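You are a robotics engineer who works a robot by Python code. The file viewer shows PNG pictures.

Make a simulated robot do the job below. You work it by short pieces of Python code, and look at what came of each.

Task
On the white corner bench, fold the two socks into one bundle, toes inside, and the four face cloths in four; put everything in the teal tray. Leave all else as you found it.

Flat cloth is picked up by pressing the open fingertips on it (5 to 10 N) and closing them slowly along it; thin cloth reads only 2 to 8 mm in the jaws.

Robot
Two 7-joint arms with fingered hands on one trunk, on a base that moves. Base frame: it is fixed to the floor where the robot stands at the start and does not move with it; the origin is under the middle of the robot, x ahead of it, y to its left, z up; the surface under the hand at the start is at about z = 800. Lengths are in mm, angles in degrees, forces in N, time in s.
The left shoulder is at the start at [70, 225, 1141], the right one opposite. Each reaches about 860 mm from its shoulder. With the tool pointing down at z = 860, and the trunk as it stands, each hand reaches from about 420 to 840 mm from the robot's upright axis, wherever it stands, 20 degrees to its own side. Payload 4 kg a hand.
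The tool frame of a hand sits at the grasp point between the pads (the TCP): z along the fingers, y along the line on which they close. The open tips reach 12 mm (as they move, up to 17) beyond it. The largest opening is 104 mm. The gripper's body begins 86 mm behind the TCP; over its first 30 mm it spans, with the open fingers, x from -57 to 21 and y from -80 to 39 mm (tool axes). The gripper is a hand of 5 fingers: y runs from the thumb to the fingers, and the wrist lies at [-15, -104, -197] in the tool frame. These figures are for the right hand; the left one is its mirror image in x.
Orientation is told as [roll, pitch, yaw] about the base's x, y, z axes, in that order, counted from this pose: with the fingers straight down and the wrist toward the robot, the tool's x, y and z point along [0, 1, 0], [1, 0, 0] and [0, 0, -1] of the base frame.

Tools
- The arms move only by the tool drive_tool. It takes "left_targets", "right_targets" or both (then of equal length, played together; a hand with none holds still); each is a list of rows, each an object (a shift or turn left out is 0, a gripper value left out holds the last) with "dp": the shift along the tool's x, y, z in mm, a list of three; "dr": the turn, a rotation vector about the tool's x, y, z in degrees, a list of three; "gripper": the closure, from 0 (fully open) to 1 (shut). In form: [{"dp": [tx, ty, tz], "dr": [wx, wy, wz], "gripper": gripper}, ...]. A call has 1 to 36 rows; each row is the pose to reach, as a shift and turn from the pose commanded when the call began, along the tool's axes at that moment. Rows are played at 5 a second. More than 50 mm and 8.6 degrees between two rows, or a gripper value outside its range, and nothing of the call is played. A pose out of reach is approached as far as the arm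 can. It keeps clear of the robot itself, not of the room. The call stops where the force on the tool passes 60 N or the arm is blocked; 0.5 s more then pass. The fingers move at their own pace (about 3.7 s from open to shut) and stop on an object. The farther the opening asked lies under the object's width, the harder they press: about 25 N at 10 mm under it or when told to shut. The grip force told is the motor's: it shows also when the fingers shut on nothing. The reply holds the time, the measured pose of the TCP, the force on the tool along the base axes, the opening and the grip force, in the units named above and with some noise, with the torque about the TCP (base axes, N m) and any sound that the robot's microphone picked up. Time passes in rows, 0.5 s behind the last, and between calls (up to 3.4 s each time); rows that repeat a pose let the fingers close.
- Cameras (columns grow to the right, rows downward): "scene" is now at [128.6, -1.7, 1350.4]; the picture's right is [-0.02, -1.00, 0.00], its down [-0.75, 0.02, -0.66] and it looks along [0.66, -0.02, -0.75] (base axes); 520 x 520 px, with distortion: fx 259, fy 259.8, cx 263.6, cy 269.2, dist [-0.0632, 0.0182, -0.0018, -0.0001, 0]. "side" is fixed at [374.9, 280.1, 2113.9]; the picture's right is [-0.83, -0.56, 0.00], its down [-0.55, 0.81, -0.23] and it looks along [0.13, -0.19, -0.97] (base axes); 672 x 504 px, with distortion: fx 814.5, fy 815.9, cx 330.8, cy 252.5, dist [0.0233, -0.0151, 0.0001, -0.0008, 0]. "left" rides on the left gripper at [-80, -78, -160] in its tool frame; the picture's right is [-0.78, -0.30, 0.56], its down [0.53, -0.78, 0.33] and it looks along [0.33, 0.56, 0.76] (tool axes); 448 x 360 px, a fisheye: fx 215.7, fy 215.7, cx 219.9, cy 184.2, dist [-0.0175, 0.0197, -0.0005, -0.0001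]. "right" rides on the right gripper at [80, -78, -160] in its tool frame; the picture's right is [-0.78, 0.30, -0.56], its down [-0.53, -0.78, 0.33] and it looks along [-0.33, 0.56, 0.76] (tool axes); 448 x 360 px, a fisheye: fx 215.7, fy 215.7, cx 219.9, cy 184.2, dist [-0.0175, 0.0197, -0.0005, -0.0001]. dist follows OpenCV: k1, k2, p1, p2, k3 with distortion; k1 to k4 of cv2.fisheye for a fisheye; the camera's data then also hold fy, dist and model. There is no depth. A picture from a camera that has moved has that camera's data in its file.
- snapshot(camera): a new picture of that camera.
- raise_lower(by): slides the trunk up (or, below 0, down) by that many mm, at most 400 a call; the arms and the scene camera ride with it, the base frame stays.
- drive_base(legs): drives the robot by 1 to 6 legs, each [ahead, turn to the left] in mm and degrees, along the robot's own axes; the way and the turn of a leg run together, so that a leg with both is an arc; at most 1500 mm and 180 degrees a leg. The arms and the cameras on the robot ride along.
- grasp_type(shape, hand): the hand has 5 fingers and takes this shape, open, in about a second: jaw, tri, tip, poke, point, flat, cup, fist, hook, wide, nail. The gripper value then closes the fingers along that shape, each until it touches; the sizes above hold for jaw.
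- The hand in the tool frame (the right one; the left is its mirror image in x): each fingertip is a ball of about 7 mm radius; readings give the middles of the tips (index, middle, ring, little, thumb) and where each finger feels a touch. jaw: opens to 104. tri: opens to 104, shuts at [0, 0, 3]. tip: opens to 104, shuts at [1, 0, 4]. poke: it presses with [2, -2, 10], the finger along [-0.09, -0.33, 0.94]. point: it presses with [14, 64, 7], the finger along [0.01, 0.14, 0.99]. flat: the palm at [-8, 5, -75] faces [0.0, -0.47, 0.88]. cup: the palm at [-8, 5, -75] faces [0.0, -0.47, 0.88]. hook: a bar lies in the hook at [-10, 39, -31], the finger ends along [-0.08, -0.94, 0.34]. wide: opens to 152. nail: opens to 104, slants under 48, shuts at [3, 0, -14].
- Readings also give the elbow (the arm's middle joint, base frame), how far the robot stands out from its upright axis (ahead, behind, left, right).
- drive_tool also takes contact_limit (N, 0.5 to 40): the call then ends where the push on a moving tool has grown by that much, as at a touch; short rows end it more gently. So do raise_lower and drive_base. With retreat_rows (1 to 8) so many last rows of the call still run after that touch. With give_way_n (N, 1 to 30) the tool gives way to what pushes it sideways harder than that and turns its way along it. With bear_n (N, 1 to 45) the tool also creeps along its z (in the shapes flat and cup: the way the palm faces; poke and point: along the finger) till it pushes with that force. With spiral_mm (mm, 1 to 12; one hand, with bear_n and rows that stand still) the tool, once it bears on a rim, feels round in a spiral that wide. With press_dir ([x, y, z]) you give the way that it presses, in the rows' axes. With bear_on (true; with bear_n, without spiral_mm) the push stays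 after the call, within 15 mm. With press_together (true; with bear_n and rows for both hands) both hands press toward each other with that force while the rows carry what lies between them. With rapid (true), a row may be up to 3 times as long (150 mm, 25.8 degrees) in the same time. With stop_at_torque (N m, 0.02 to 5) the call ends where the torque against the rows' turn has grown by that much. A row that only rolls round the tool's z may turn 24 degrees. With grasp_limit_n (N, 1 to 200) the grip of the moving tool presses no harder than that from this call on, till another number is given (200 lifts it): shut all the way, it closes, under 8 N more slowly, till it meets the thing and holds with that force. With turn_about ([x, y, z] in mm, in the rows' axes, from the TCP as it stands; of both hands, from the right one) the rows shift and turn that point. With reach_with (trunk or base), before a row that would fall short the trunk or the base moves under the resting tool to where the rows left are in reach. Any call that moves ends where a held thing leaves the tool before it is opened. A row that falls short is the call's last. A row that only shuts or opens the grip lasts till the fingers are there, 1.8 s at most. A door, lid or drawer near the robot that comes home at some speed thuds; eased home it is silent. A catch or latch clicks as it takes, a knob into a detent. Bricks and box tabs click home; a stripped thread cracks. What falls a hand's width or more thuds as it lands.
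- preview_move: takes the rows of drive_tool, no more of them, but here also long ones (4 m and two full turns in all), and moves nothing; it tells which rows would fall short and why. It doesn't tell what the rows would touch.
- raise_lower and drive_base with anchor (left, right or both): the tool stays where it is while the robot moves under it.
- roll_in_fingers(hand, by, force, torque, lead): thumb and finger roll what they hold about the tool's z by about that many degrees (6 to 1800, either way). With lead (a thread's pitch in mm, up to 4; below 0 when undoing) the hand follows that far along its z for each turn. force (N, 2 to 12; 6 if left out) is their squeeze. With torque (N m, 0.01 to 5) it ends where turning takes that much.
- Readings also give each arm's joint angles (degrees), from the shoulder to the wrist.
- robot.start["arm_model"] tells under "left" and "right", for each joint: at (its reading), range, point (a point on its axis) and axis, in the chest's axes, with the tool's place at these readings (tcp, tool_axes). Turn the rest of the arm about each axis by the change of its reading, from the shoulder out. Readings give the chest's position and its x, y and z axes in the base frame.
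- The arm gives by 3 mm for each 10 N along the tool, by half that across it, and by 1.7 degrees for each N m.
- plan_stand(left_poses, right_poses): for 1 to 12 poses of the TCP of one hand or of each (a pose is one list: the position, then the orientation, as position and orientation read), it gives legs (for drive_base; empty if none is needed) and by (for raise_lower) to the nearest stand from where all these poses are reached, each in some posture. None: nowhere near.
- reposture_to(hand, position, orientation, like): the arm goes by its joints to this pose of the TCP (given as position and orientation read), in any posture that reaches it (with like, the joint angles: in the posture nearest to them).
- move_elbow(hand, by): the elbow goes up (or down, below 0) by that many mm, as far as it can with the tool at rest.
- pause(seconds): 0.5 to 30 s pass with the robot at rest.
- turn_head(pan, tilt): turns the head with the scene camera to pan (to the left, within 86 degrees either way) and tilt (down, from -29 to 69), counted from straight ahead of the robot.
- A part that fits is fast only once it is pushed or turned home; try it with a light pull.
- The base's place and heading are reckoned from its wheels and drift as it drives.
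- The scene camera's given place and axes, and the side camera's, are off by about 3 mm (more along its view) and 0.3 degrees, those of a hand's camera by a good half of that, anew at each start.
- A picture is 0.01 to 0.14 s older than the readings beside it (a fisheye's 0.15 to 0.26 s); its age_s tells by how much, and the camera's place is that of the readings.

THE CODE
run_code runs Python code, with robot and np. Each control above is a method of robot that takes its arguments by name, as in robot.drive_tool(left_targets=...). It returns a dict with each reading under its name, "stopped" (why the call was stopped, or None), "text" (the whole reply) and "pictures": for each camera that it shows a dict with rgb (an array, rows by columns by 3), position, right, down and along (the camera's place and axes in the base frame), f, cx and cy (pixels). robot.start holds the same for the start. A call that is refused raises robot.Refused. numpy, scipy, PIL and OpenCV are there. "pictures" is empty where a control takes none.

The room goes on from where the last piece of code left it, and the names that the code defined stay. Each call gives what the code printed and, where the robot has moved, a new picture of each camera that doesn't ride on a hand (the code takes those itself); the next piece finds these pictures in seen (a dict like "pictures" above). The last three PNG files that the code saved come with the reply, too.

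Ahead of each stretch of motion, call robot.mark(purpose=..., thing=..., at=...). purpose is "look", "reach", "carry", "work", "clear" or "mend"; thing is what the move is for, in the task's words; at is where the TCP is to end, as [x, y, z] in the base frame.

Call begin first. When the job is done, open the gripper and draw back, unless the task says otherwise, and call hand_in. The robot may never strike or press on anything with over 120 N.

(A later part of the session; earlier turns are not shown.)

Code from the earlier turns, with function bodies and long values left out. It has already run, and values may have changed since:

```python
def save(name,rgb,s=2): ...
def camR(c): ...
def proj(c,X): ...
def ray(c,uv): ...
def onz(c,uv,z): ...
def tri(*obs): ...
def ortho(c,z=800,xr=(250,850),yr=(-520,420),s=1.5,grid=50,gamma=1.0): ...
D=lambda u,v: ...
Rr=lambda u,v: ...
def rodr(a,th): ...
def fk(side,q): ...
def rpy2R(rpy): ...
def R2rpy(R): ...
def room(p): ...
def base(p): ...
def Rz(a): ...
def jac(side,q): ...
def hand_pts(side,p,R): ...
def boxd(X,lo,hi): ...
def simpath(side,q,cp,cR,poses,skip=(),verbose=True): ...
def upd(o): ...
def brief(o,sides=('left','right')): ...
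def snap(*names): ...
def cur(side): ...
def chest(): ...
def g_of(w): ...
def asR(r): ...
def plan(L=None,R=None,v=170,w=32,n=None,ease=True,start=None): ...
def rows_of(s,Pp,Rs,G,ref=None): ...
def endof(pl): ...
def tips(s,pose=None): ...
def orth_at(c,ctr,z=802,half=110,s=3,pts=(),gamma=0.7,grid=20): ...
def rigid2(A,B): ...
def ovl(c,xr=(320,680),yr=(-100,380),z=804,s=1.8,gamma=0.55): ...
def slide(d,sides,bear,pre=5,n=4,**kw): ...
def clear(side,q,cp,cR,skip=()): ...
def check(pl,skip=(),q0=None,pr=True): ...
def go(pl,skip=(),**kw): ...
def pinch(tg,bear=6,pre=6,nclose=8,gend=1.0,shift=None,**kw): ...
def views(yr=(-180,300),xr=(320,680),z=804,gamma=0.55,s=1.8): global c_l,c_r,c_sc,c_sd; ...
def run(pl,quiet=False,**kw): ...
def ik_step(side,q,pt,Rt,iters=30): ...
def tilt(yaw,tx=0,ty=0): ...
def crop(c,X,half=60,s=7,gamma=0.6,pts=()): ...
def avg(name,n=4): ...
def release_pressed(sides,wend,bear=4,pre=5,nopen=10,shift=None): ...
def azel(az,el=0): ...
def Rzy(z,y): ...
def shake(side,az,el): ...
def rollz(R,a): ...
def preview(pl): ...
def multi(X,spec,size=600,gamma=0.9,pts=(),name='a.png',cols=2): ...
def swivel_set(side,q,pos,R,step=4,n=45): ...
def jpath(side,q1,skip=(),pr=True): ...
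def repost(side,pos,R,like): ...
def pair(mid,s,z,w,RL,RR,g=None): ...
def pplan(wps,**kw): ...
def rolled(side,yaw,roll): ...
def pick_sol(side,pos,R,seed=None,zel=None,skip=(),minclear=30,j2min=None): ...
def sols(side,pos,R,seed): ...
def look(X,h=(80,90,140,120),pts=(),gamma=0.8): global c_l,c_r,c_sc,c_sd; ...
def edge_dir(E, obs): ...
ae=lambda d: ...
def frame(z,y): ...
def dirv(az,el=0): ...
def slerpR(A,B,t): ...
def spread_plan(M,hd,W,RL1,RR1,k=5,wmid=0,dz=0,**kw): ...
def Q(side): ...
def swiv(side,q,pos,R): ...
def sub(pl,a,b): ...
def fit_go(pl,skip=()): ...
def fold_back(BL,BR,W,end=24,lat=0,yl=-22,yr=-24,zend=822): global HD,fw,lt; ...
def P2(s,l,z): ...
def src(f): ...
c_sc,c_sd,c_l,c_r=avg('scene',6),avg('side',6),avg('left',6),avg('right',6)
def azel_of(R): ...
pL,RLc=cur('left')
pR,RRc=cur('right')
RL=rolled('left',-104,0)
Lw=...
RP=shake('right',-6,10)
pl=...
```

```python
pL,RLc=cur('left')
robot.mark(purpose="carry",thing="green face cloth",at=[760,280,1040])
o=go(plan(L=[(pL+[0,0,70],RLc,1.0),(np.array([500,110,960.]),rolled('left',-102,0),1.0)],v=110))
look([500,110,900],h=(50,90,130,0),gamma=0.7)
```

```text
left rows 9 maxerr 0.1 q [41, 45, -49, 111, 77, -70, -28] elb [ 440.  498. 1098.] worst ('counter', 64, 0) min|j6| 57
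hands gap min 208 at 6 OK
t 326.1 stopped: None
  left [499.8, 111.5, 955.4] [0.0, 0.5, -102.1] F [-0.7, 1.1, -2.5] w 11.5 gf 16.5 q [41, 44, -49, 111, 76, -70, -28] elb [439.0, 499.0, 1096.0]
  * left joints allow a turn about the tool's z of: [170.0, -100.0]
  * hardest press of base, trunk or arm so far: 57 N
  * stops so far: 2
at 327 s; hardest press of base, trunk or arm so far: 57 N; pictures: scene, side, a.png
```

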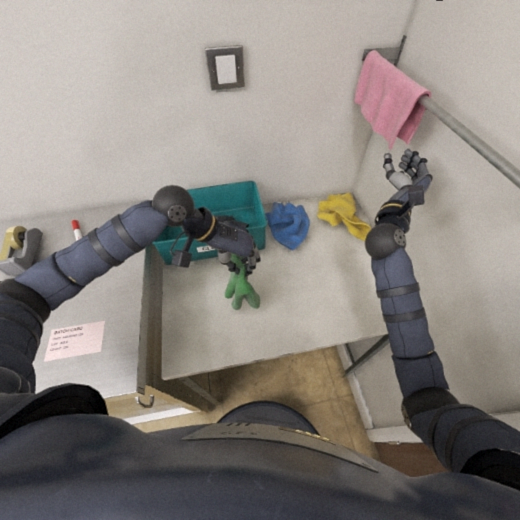

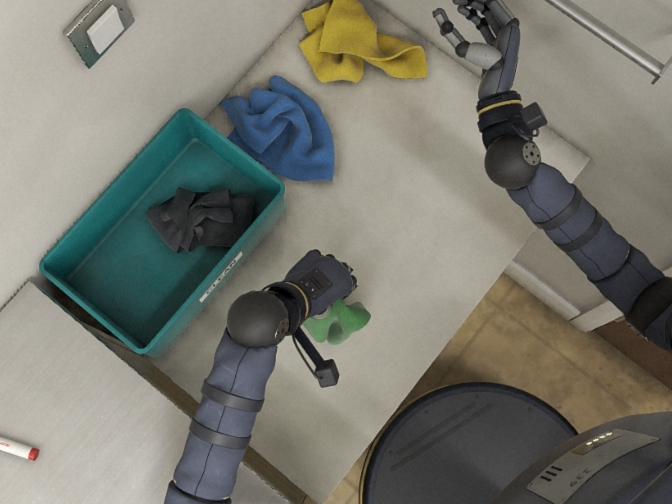

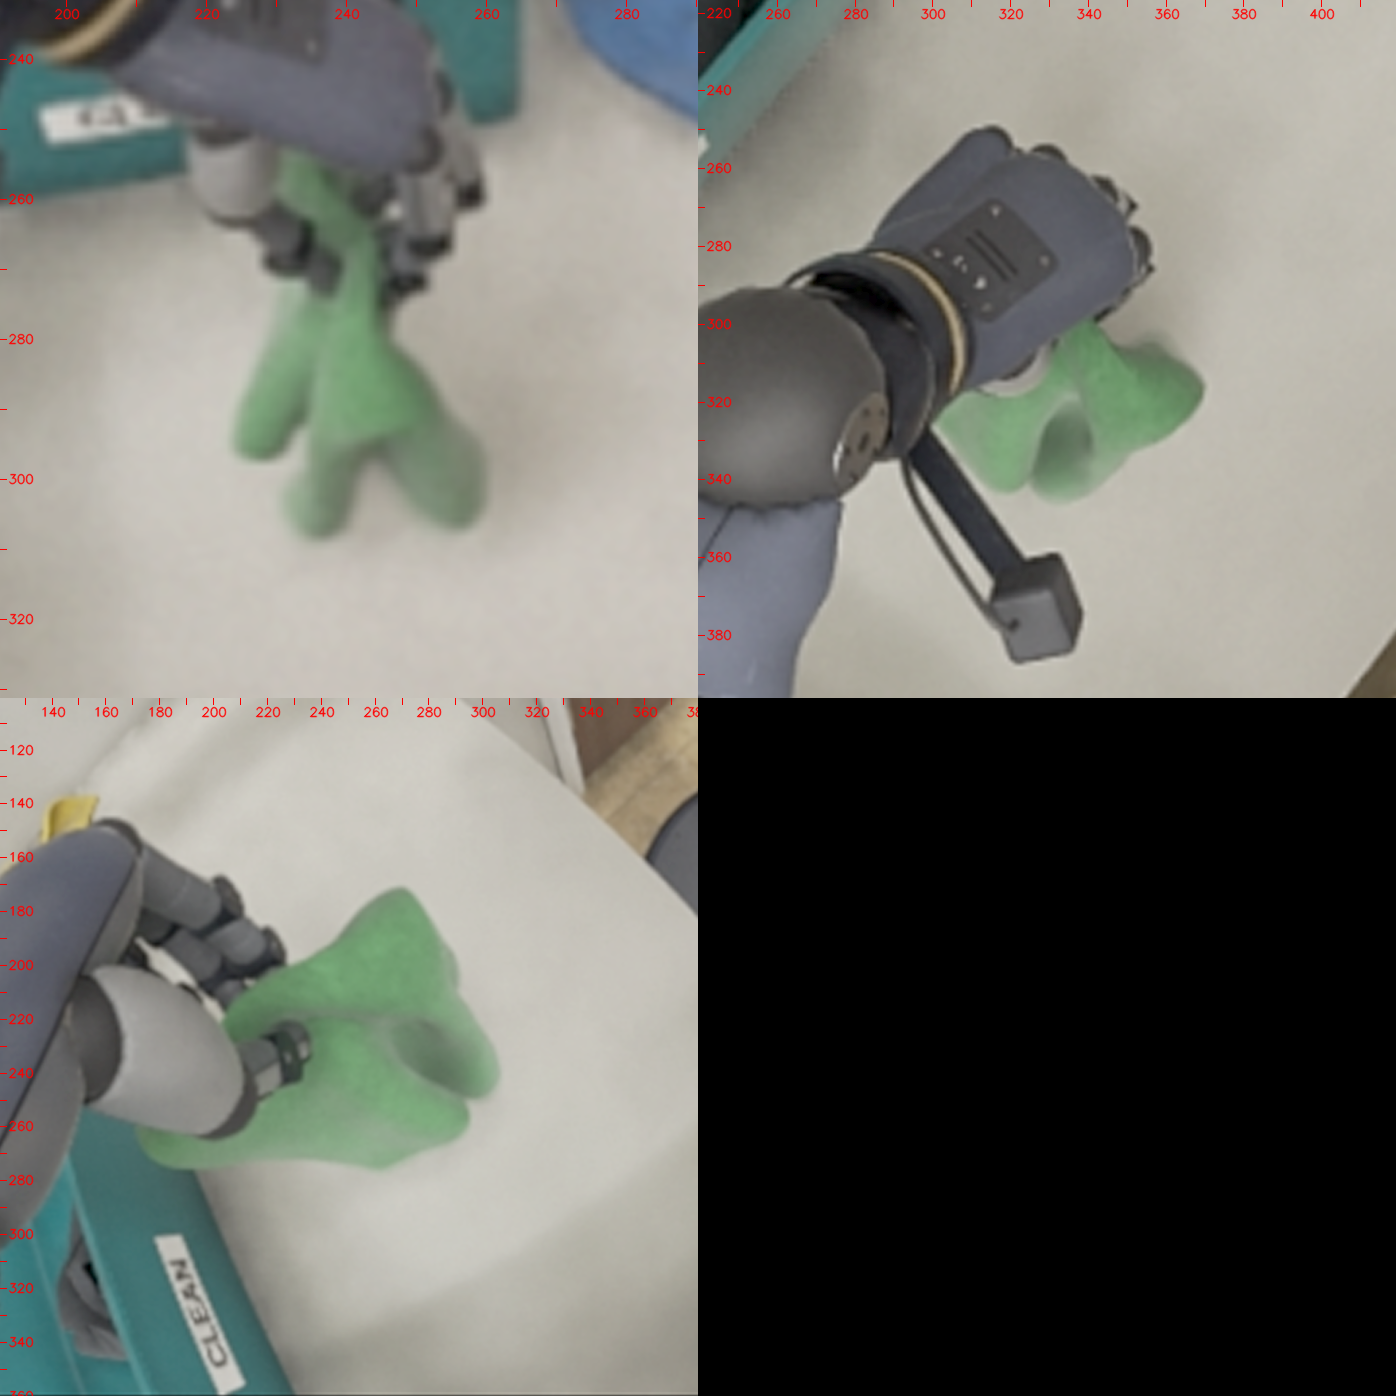

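```python
c_sc,c_sd,c_l=avg('scene',8),avg('side',8),avg('left',8)
X,res=tri((c_sc,(243,293)),(c_sd,(346,331))); print(X,res,proj(c_l,X))
multi(np.array([480,110,915.]),[(c_sc,30),(c_sd,42),(c_l,75)],size=660,gamma=1.0,pts=[X],cols=3)
```

```text
[459.9 120.4 912.1] [3.1, 5.2] [279.91516409 211.937895  ]
at 327 s; hardest press of base, trunk or arm so far: 57 N; pictures: a.png
```

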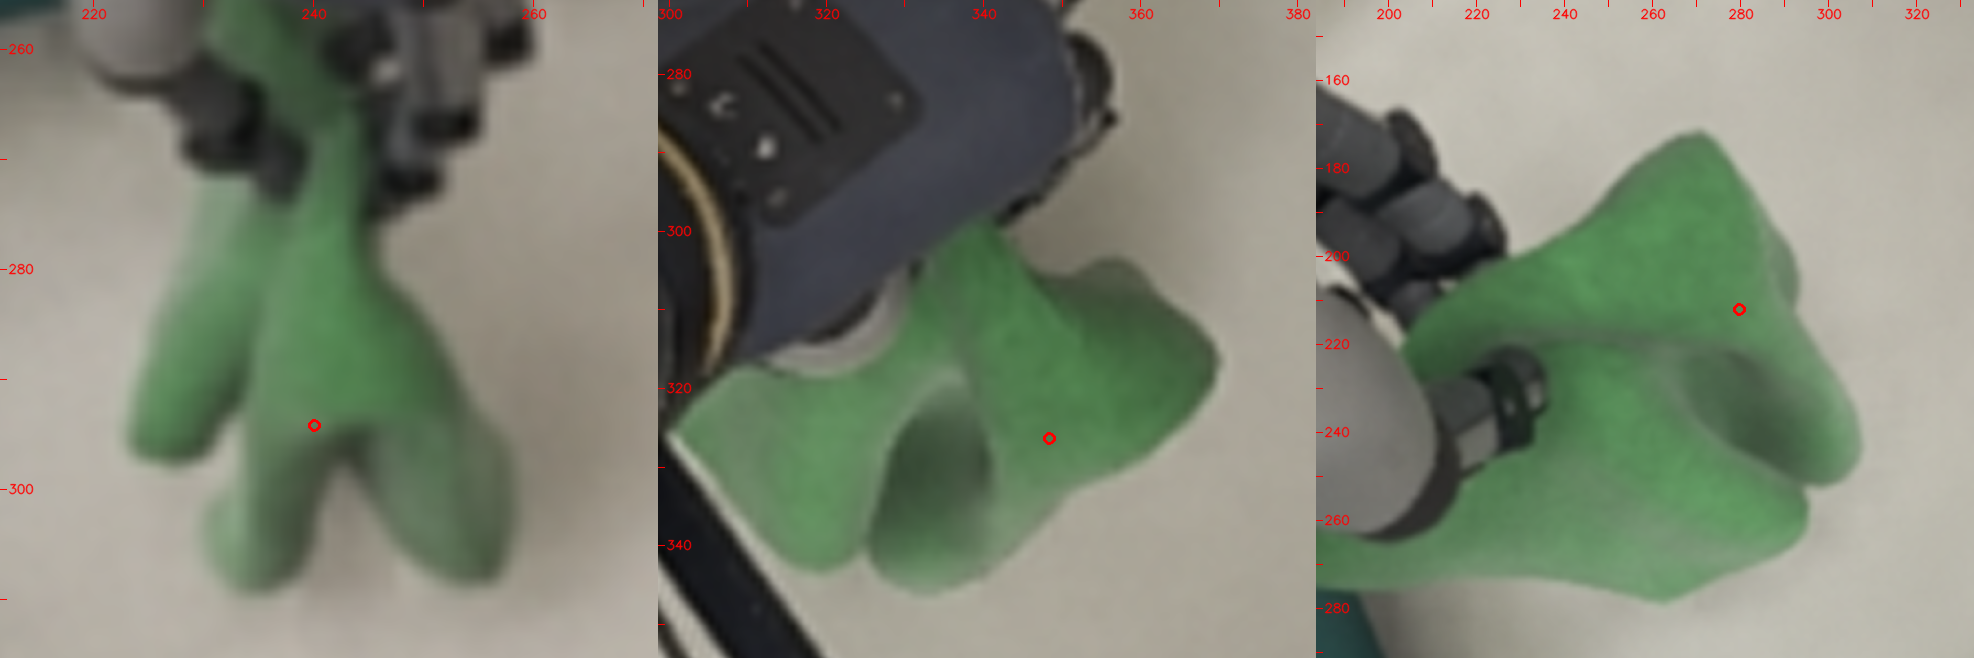

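```python
pR,RRc=cur('right')
Lw=[(np.array([535,110,990.]),rolled('left',-25,15),1.0)]
for via,Rv,az in [((530,-150,1040),shake('right',30,0),65),((540,-120,1030),shake('right',40,-5),70)]:
    Rw=[(np.array(via,float),Rv,g_of(42)),(np.array([490,15,962.]),shake('right',az,-3),g_of(52))]
    pl=plan(L=Lw,R=Rw,v=170,w=28); r=check(pl)
```

```text
Traceback (most recent call last):
  File "code133", line 6, in <module>
    pl=plan(L=Lw,R=Rw,v=170,w=28); r=check(pl)
  File "code11", line 26, in plan
    assert len(wp)==m
           ^^^^^^^^^^
AssertionError
at 327 s; hardest press of base, trunk or arm so far: 57 N; pictures: none, as the robot has not moved
```

```python
Lw=[(np.array([515,120,975.]),rolled('left',-65,8),1.0),(np.array([535,115,990.]),rolled('left',-25,15),1.0)]
for via,Rv,az in [((530,-150,1040),shake('right',30,0),65),((560,-130,1030),shake('right',40,-5),70)]:
    Rw=[(np.array(via,float),Rv,g_of(42)),(np.array([492,18,965.]),shake('right',az,-3),g_of(52))]
    pl=plan(L=Lw,R=Rw,v=170,w=28); r=check(pl)
```

```text
left rows 16 maxerr 0.1 q [31, 42, -39, 126, 34, -81, 59] elb [ 410.  502. 1063.] worst ('counter', 79, 15) min|j6| 67
right rows 16 maxerr 0.2 q [16, 32, -51, 100, -31, 5, 152] elb [  28. -231. 1001.] worst ('pink', 16, 0) min|j6| 1
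hands gap min 89 at 15 OK
left rows 18 maxerr 0.1 q [31, 42, -39, 126, 34, -81, 59] elb [ 410.  502. 1063.] worst ('counter', 79, 17) min|j6| 67
right rows 18 maxerr 0.1 q [22, 35, -56, 97, -20, 10, 145] elb [  44. -250. 1017.] worst ('wallR', -1, 9) min|j6| 0
hands gap min 87 at 17 NOT OK
at 327 s; hardest press of base, trunk or arm so far: 57 N; pictures: none, as the robot has not moved
```

```python
Lw=[(np.array([520,120,975.]),rolled('left',-65,10),1.0),(np.array([545,120,990.]),rolled('left',-25,18),1.0)]
for via,Rv,az,el in [((540,-140,1060),shake('right',20,-20),65,-22),((550,-120,1040),shake('right',25,-25),65,-25),((550,-120,1040),shake('right',25,-25),60,-18)]:
    Rw=[(np.array(via,float),Rv,g_of(42)),(np.array([505,30,992.]),shake('right',az,el),g_of(52))]
    pl=plan(L=Lw,R=Rw,v=170,w=28); r=check(pl)
```

```text
left rows 17 maxerr 0.1 q [29, 44, -37, 125, 37, -76, 58] elb [ 406.  515. 1069.] worst ('counter', 85, 16) min|j6| 67
right rows 17 maxerr 0.0 q [31, 36, -61, 112, 18, -24, 104] elb [  75. -272. 1043.] worst ('wallR', -13, 16) min|j6| 24
hands gap min 77 at 16 NOT OK
left rows 17 maxerr 0.1 q [29, 44, -37, 125, 37, -76, 58] elb [ 406.  515. 1068.] worst ('counter', 84, 16) min|j6| 67
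right rows 17 maxerr 0.2 q [32, 36, -60, 113, 20, -29, 100] elb [  78. -271. 1042.] worst ('wallR', -11, 16) min|j6| 29
hands gap min 76 at 16 NOT OK
left rows 17 maxerr 0.1 q [29, 44, -37, 125, 37, -76, 58] elb [ 406.  515. 1068.] worst ('counter', 84, 16) min|j6| 67
right rows 17 maxerr 0.2 q [23, 33, -55, 112, 8, -25, 110] elb [  55. -247. 1016.] worst ('wallR', 10, 16) min|j6| 25
hands gap min 79 at 16 OK
at 327 s; hardest press of base, trunk or arm so far: 57 N; pictures: none, as the robot has not moved
```

```python
Lw=[(np.array([520,150,975.]),rolled('left',-65,10),1.0),(np.array([550,190,990.]),rolled('left',-28,18),1.0)]
for via,Rv,az,el in [((550,-90,1040),shake('right',22,-22),60,-20),((560,-80,1030),shake('right',20,-30),58,-22)]:
    Rw=[(np.array(via,float),Rv,g_of(42)),(np.array([502,102,988.]),shake('right',az,el),g_of(52))]
    pl=plan(L=Lw,R=Rw,v=170,w=28); r=check(pl)
```

```text
left rows 16 maxerr 0.1 q [22, 60, -31, 127, 49, -64, 52] elb [ 382.  590. 1119.] worst ('trayF', 106, 13) min|j6| 62
right rows 16 maxerr 0.2 q [21, 23, -58, 113, -2, -34, 111] elb [  74. -198.  988.] worst ('pink', 15, 0) min|j6| 34
hands gap min 80 at 15 OK
left rows 17 maxerr 0.1 q [22, 60, -31, 127, 49, -64, 52] elb [ 382.  590. 1119.] worst ('trayF', 106, 14) min|j6| 62
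right rows 17 maxerr 0.2 q [18, 20, -55, 114, -2, -38, 106] elb [  68. -180.  978.] worst ('pink', 15, 0) min|j6| 38
hands gap min 80 at 16 OK
at 327 s; hardest press of base, trunk or arm so far: 57 N; pictures: none, as the robot has not moved
```

```python
robot.mark(purpose="mend",thing="green face cloth",at=[502,102,988])
o=go(pl)
```

```text
left rows 17 maxerr 0.1 q [22, 60, -31, 127, 49, -64, 52] elb [ 382.  590. 1119.] worst ('trayF', 106, 14) min|j6| 62
right rows 17 maxerr 0.2 q [18, 20, -55, 114, -2, -38, 106] elb [  68. -180.  978.] worst ('pink', 15, 0) min|j6| 38
hands gap min 80 at 16 OK
t 331.2 stopped: None
  left [549.5, 190.7, 989.5] [-17.8, 0.0, -27.8] F [0.5, 0.7, -1.3] w 7.0 gf 16.5 q [21, 60, -31, 127, 48, -64, 52] elb [380.0, 590.0, 1117.0]
  right [503.7, 103.1, 989.8] [68.2, -0.2, -32.0] F [-0.8, -4.3, -1.9] w 51.4 gf 0.0 q [18, 20, -55, 114, -2, -38, 106] elb [70.0, -179.0, 978.0]
  * left joints allow a turn about the tool's z of: [210.0, -120.0]
  * right joints allow a turn about the tool's z of: [90.0, -320.0]
  * hardest press of base, trunk or arm so far: 57 N
  * stops so far: 2
at 331 s; hardest press of base, trunk or arm so far: 57 N; pictures: scene, side
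```

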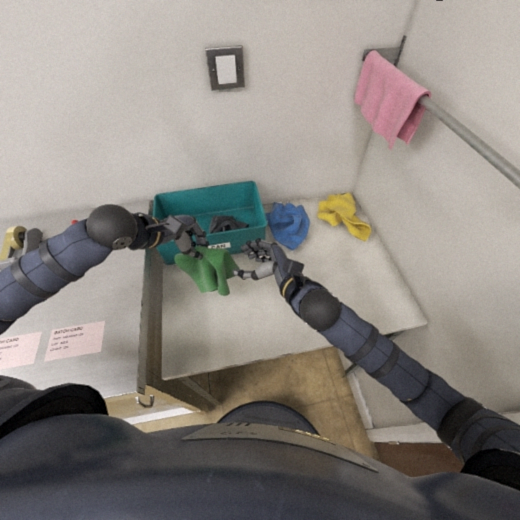

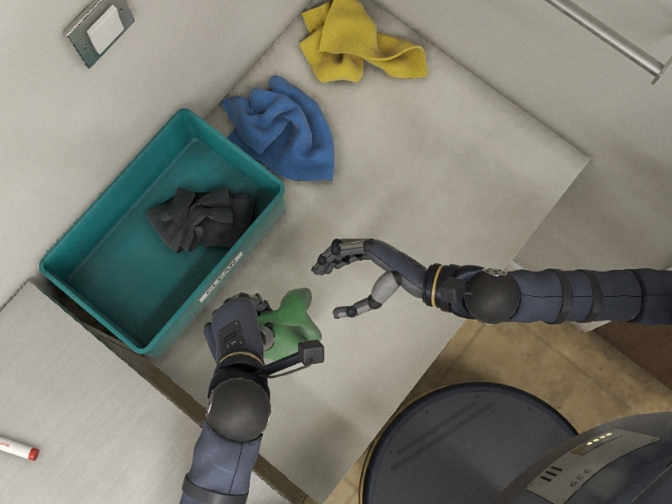

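```python
look([538,165,950],h=(40,60,90,80),gamma=0.9)
```

```text
at 332 s; hardest press of base, trunk or arm so far: 57 N; pictures: a.png
```

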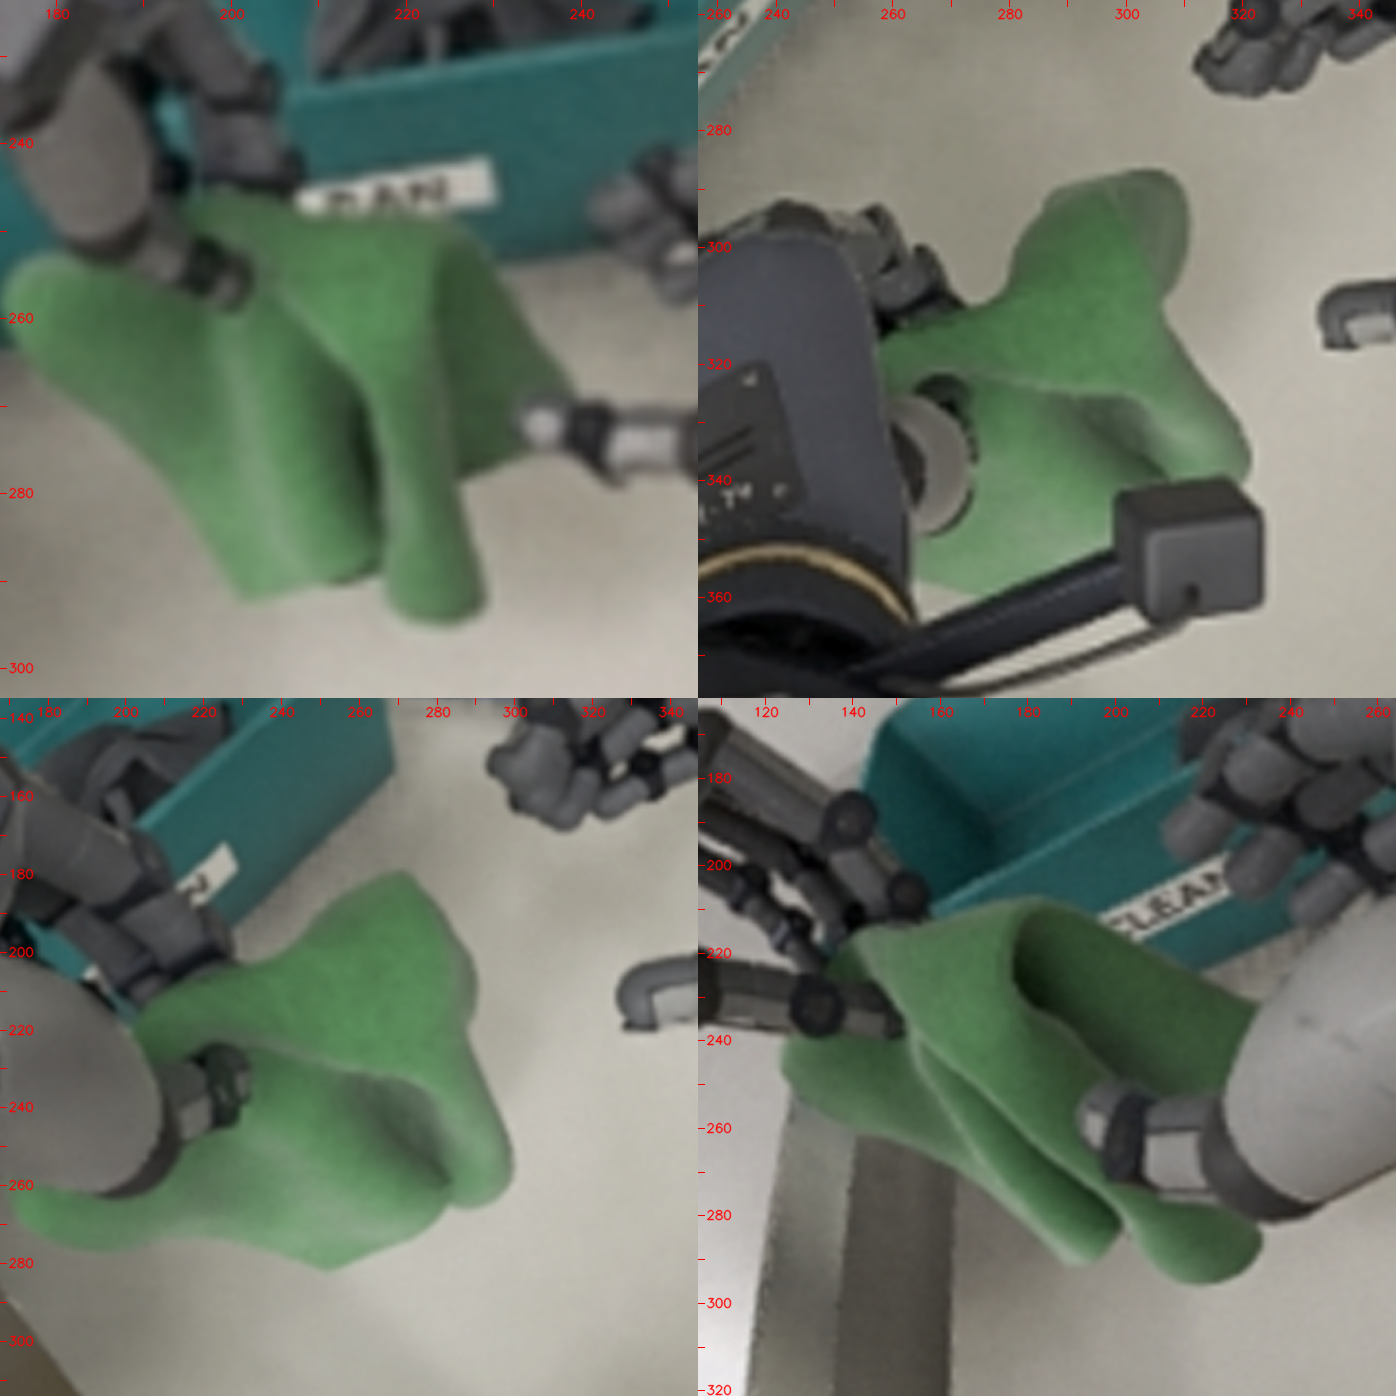

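```python
for obs in [((c_sd,(306,310)),(c_l,(288,218))),((c_sd,(300,325)),(c_l,(276,233)),(c_sc,(215,268))),((c_sd,(296,290)),(c_l,(271,180)),(c_r,(183,208))),((c_sd,(262,317)),(c_l,(206,217)),(c_r,(142,216)))]:
    print(tri(*obs))
D_,_=tri((c_sd,(306,310)),(c_l,(288,218)))
multi(np.array([535,155,965.]),[(c_sc,28),(c_sd,40),(c_l,62),(c_r,55)],size=700,gamma=0.9,pts=[D_])
print(tips('left').round())
```

```text
(array([521.6, 137.5, 935.8]), [1.1, 1.5])
(array([513.7, 164.5, 967.8]), [0.3, 0.5, 0.0])
(array([542.4, 131.7, 993.6]), [1.7, 0.9, 1.5])
(array([ 561.2,  192. , 1000.8]), [3.0, 5.4, 0.7])
[[558. 179. 988.]
 [566. 192. 982.]
 [568. 210. 981.]
 [577. 227. 987.]
 [546. 196. 988.]]
at 332 s; hardest press of base, trunk or arm so far: 57 N; pictures: a.png
```

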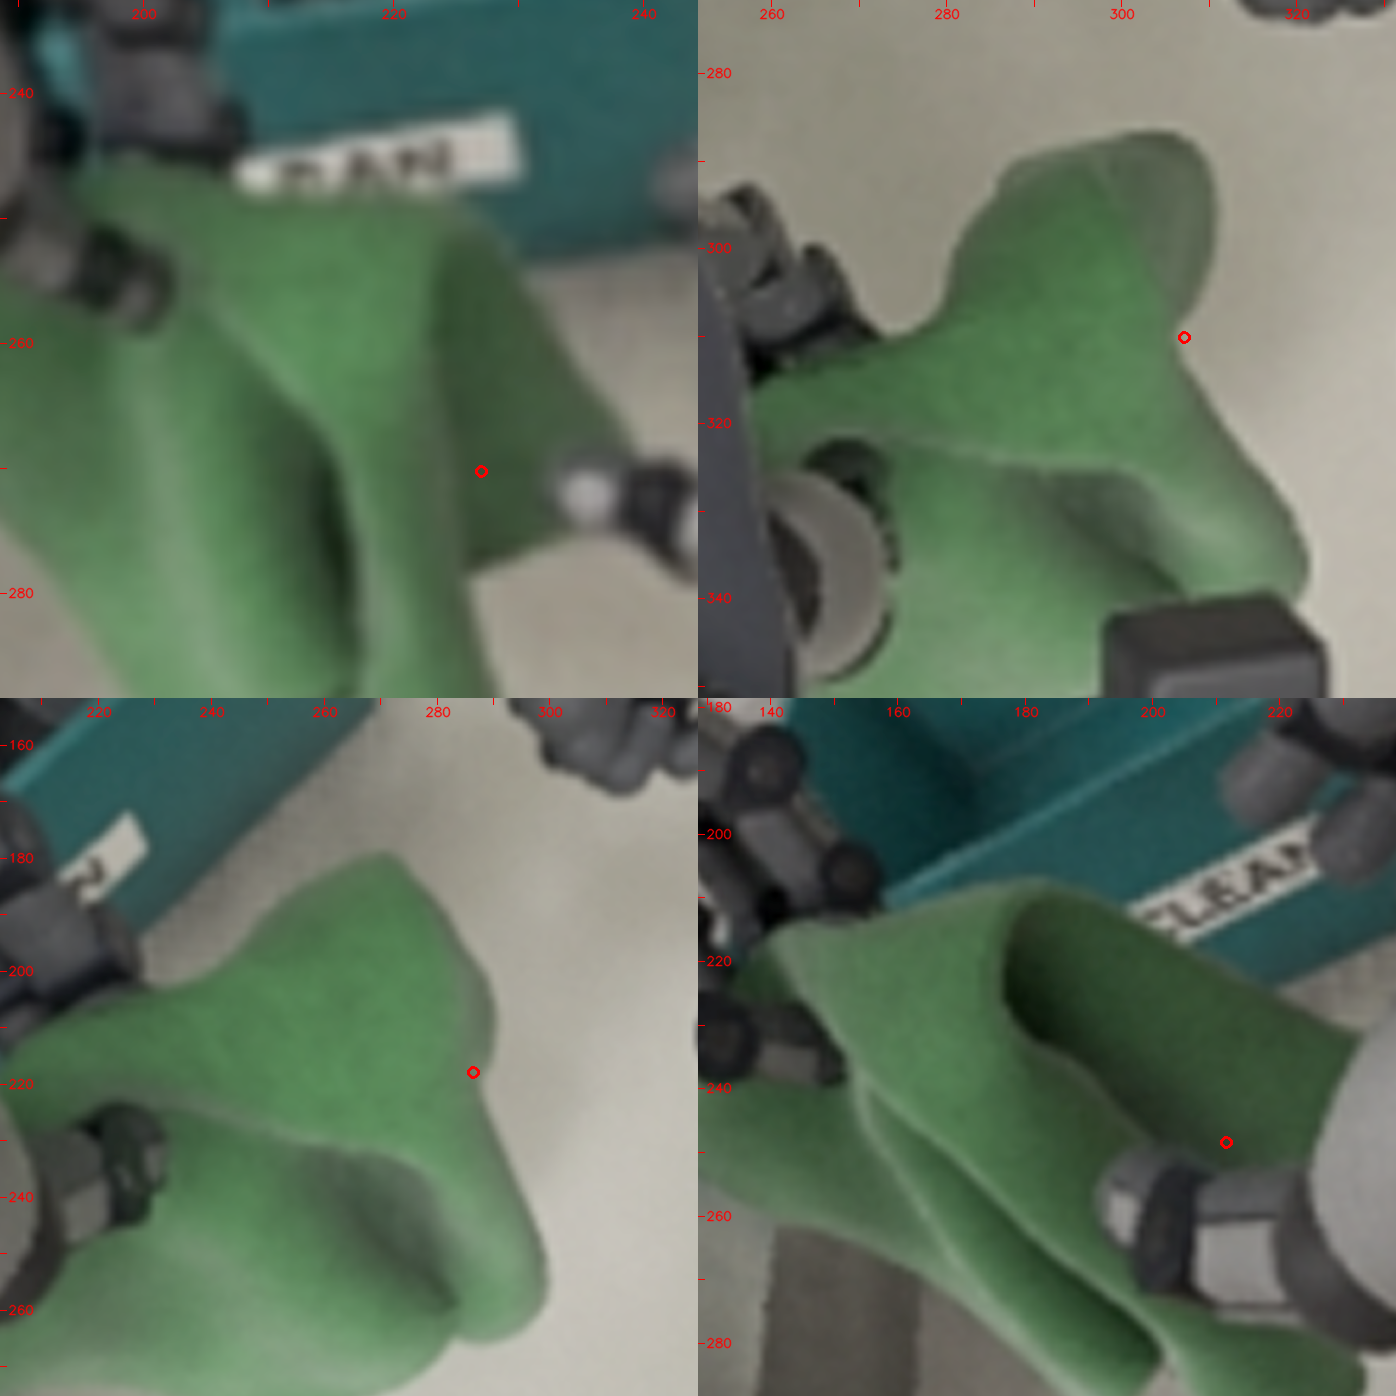

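```python
H=np.array([542.4,131.7,993.6]); Lo=np.array([513.7,164.5,967.8])
for nm,obs in [('lobe3',((c_sd,(306,288)),(c_sc,(239,271)))),('lobe3b',((c_sd,(308,292)),(c_l,(288,205)),(c_sc,(239,271)))),('lobe2',((c_sc,(224,294)),(c_r,(220,293)),(c_l,(291,263)))),('farcorner',((c_sc,(202,292)),(c_l,(252,281)),(c_r,(192,289)))),('fartop',((c_sc,(176,258)),(c_l,(174,264)),(c_r,(125,243))))]:
    p,r=tri(*obs); print(nm,p,r,'dH',np.linalg.norm(p-H).round(),'dLo',np.linalg.norm(p-Lo).round())
```

```text
lobe3 [548.9 104.4 879.8] [0.6, 0.3] dH 117.0 dLo 112.0
lobe3b [542.1 107.3 888.8] [0.6, 0.4, 0.5] dH 108.0 dLo 102.0
lobe2 [489.9 164.3 880.6] [2.1, 1.4, 2.8] dH 129.0 dLo 90.0
farcorner [516.9 216.2 871.3] [0.7, 1.5, 0.4] dH 151.0 dLo 110.0
fartop [564.2 251.3 976.7] [1.0, 2.6, 0.9] dH 123.0 dLo 101.0
at 332 s; hardest press of base, trunk or arm so far: 57 N; pictures: none, as the robot has not moved
```

```python
RR=shake('right',64,-25)
G=np.array([539,151,978.])
pl=plan(R=[(np.array([526,112,986.]),RR,g_of(48)),(G,RR,g_of(46))],v=70)
o=go(pl)
o=go(plan(R=[(G,RR,1.0)],n=9,ease=False),grasp_limit_n=16)
look([538,165,950],h=(40,60,90,80),gamma=0.9)
```

```text
right rows 7 maxerr 0.1 q [27, 14, -61, 104, 4, -38, 103] elb [ 129. -164.  990.] worst ('wallR', 63, 2) min|j6| 37
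hands gap min 20 at 6 OK
t 334.1 stopped: None
  right [539.1, 150.5, 977.7] [65.0, -0.1, -26.1] F [-0.2, -3.2, -1.3] w 46.2 gf 0.0 q [27, 14, -61, 104, 4, -38, 103] elb [128.0, -164.0, 989.0]
  * right joints allow a turn about the tool's z of: [80.0, -330.0]
  * hardest press of base, trunk or arm so far: 57 N
  * stops so far: 2
right rows 9 maxerr 0.2 q [27, 14, -61, 104, 4, -38, 103] elb [ 129. -165.  990.] worst ('wallR', 98, 8) min|j6| 38
hands gap min 20 at 8 OK
t 337.0 stopped: None
  right [539.2, 150.3, 977.8] [65.1, -0.1, -26.1] F [-2.1, -2.7, -1.3] w 14.8 gf 16.0 q [27, 14, -61, 104, 4, -38, 103] elb [129.0, -165.0, 990.0]
  * right joints allow a turn about the tool's z of: [80.0, -330.0]
  * hardest press of base, trunk or arm so far: 57 N
  * stops so far: 2
at 338 s; hardest press of base, trunk or arm so far: 57 N; pictures: scene, side, a.png
```

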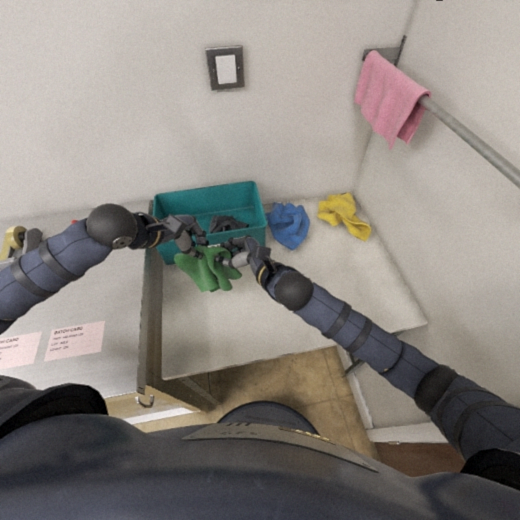

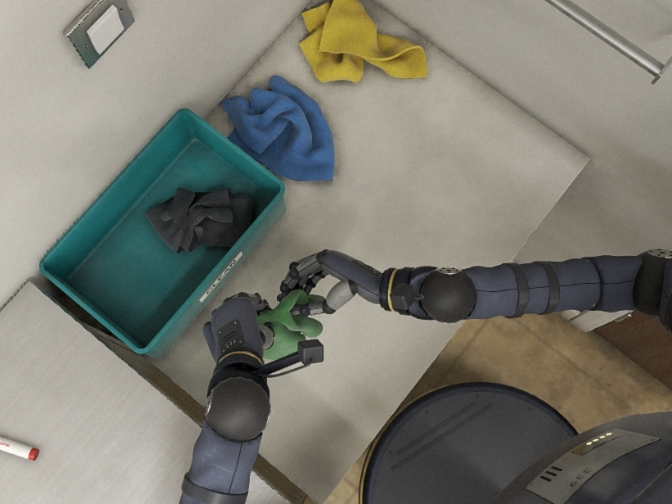

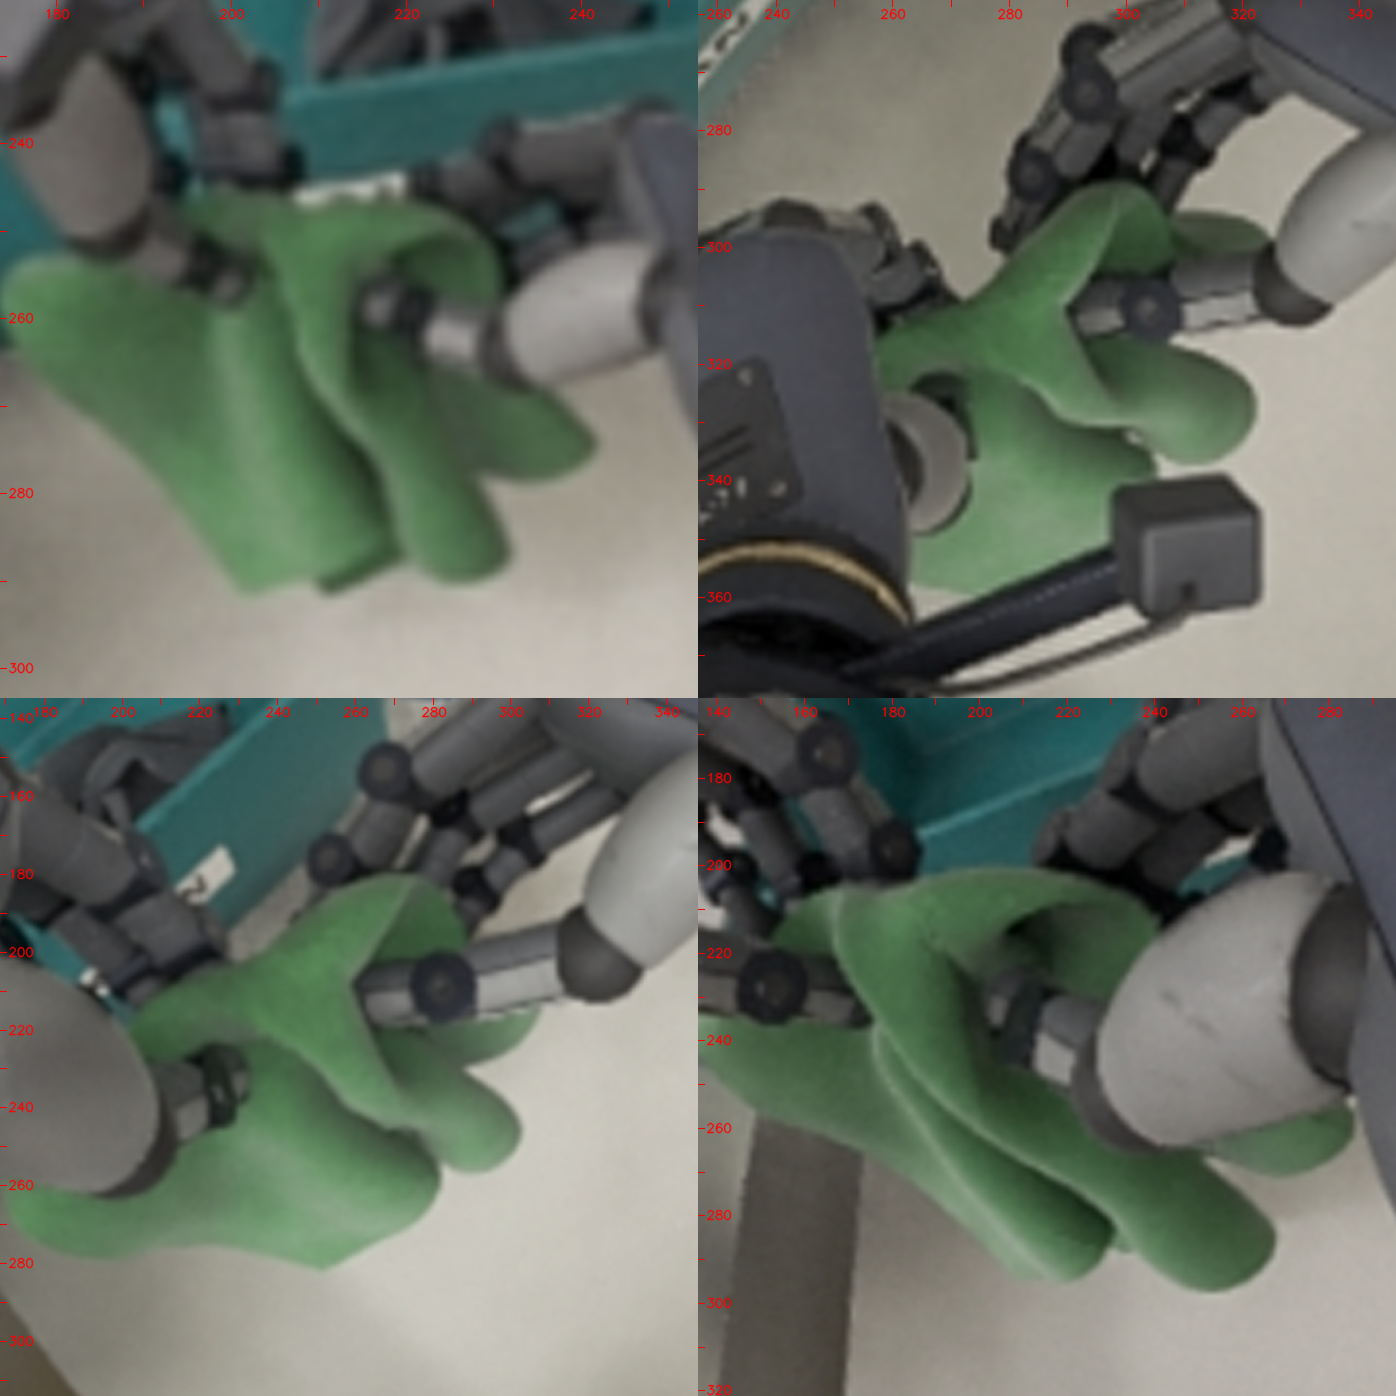

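```python
pL,RLc=cur('left'); pR,RRc=cur('right')
pl=plan(L=[(pL+[0,0,0],rolled('left',-24,-4),1.0)],R=[(np.array([541,142,1000.]),shake('right',68,-35),1.0)],v=40,w=20)
o=go(pl)
look([540,175,950],h=(42,60,100,90),gamma=0.9)
```

```text
left rows 8 maxerr 0.1 q [34, 49, -44, 130, 29, -93, 54] elb [ 419.  527. 1093.] worst ('trayF', 107, 0) min|j6| 66
right rows 8 maxerr 0.2 q [38, 16, -65, 107, 15, -49, 97] elb [ 171. -194. 1026.] worst ('wallR', 73, 7) min|j6| 38
hands gap min -3 at 7 NOT OK
Traceback (most recent call last):
  File "code142", line 4, in <module>
    o=go(pl)
  File "code19", line 37, in go
    if not r['ok']: raise RuntimeError('clearance check failed; nothing moved')
                    ^^^^^^^^^^^^^^^^^^^^^^^^^^^^^^^^^^^^^^^^^^^^^^^^^^^^^^^^^^^
RuntimeError: clearance check failed; nothing moved
at 338 s; hardest press of base, trunk or arm so far: 57 N; pictures: none, as the robot has not moved
```

```python
src(hand_pts)
for yl,rl,az,el in [(-24,2,68,-25),(-36,0,72,-25),(-40,-3,74,-20),(-34,4,72,-18)]:
    pl=plan(L=[(pL,rolled('left',yl,rl),1.0)],R=[(np.array([540,142,998.]),shake('right',az,el),1.0)],v=40,w=20)
    r=check(pl)
```

```text
hand_pts 
np array + NULL|self side 'right' compa:bool(==) pop_j:to L1 1 jump_:to L2 -1 1 1 build_l call store:m 
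np array + NULL|self HS get_ite c r swap build_l swap get_ite for_i:to L4 unpack_ store:c, r p, R np array + NULL|self c call m binar:* binar:@ binar:+ list_ap jump_:to L3 end_for swap store:r store:c call np array + NULL|self HS get_ite c r swap build_l swap get_ite for_i:to L6 unpack_ store:c, r r list_ap jump_:to L5 end_for swap store:r store:c float call build_t return_ 
swap 
swap store:r store:c reraise 
swap 
swap store:r store:c reraise 
left rows 6 maxerr 0.2 q [31, 52, -40, 130, 33, -86, 55] elb [ 409.  545. 1097.] worst ('trayF', 107, 0) min|j6| 67
right rows 6 maxerr 0.1 q [33, 17, -63, 105, 13, -36, 100] elb [ 145. -193. 1011.] worst ('wallR', 71, 5) min|j6| 36
hands gap min 20 at 0 OK
left rows 7 maxerr 0.1 q [31, 54, -40, 129, 39, -79, 43] elb [ 408.  557. 1109.] worst ('trayF', 106, 0) min|j6| 66
right rows 7 maxerr 0.1 q [38, 19, -67, 103, 20, -32, 98] elb [ 156. -210. 1028.] worst ('wallR', 56, 6) min|j6| 32
hands gap min 18 at 3 OK
left rows 8 maxerr 0.2 q [33, 54, -41, 129, 39, -79, 39] elb [ 411.  555. 1111.] worst ('trayF', 106, 0) min|j6| 65
right rows 8 maxerr 0.1 q [38, 21, -68, 101, 23, -24, 99] elb [ 154. -217. 1031.] worst ('wallR', 49, 7) min|j6| 24
hands gap min 17 at 4 OK
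left rows 6 maxerr 0.1 q [30, 56, -38, 129, 41, -76, 46] elb [ 403.  564. 1111.] worst ('trayF', 106, 0) min|j6| 66
right rows 6 maxerr 0.1 q [35, 20, -66, 101, 19, -24, 101] elb [ 144. -207. 1019.] worst ('wallR', 58, 5) min|j6| 24
hands gap min 19 at 1 OK
at 338 s; hardest press of base, trunk or arm so far: 57 N; pictures: none, as the robot has not moved
```

```python
pl=plan(L=[(pL,rolled('left',-25,1),1.0)],R=[(np.array([541,141,999.]),shake('right',68,-25),1.0)],v=40,w=20)
o=go(pl)
look([540,175,950],h=(42,60,100,90),gamma=0.9)
```

```text
left rows 6 maxerr 0.2 q [31, 51, -40, 130, 33, -87, 54] elb [ 410.  544. 1097.] worst ('trayF', 107, 0) min|j6| 67
right rows 6 maxerr 0.1 q [34, 17, -63, 105, 13, -36, 100] elb [ 146. -194. 1012.] worst ('wallR', 71, 5) min|j6| 36
hands gap min 20 at 0 OK
t 339.5 stopped: None
  left [550.1, 188.6, 992.0] [-1.4, -0.2, -24.6] F [1.8, -2.7, 2.3] w 6.7 gf 16.3 q [31, 51, -40, 130, 33, -87, 55] elb [410.0, 542.0, 1096.0]
  right [540.3, 143.7, 997.6] [65.0, 0.5, -21.8] F [-2.7, 1.3, -5.7] w 8.9 gf 15.9 q [34, 17, -63, 105, 14, -37, 100] elb [146.0, -192.0, 1011.0]
  * left joints allow a turn about the tool's z of: [230.0, -100.0]
  * right joints allow a turn about the tool's z of: [130.0, -340.0]
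  * hardest press of base, trunk or arm so far: 57 N
  * stops so far: 2
at 340 s; hardest press of base, trunk or arm so far: 57 N; pictures: scene, side, a.png
```

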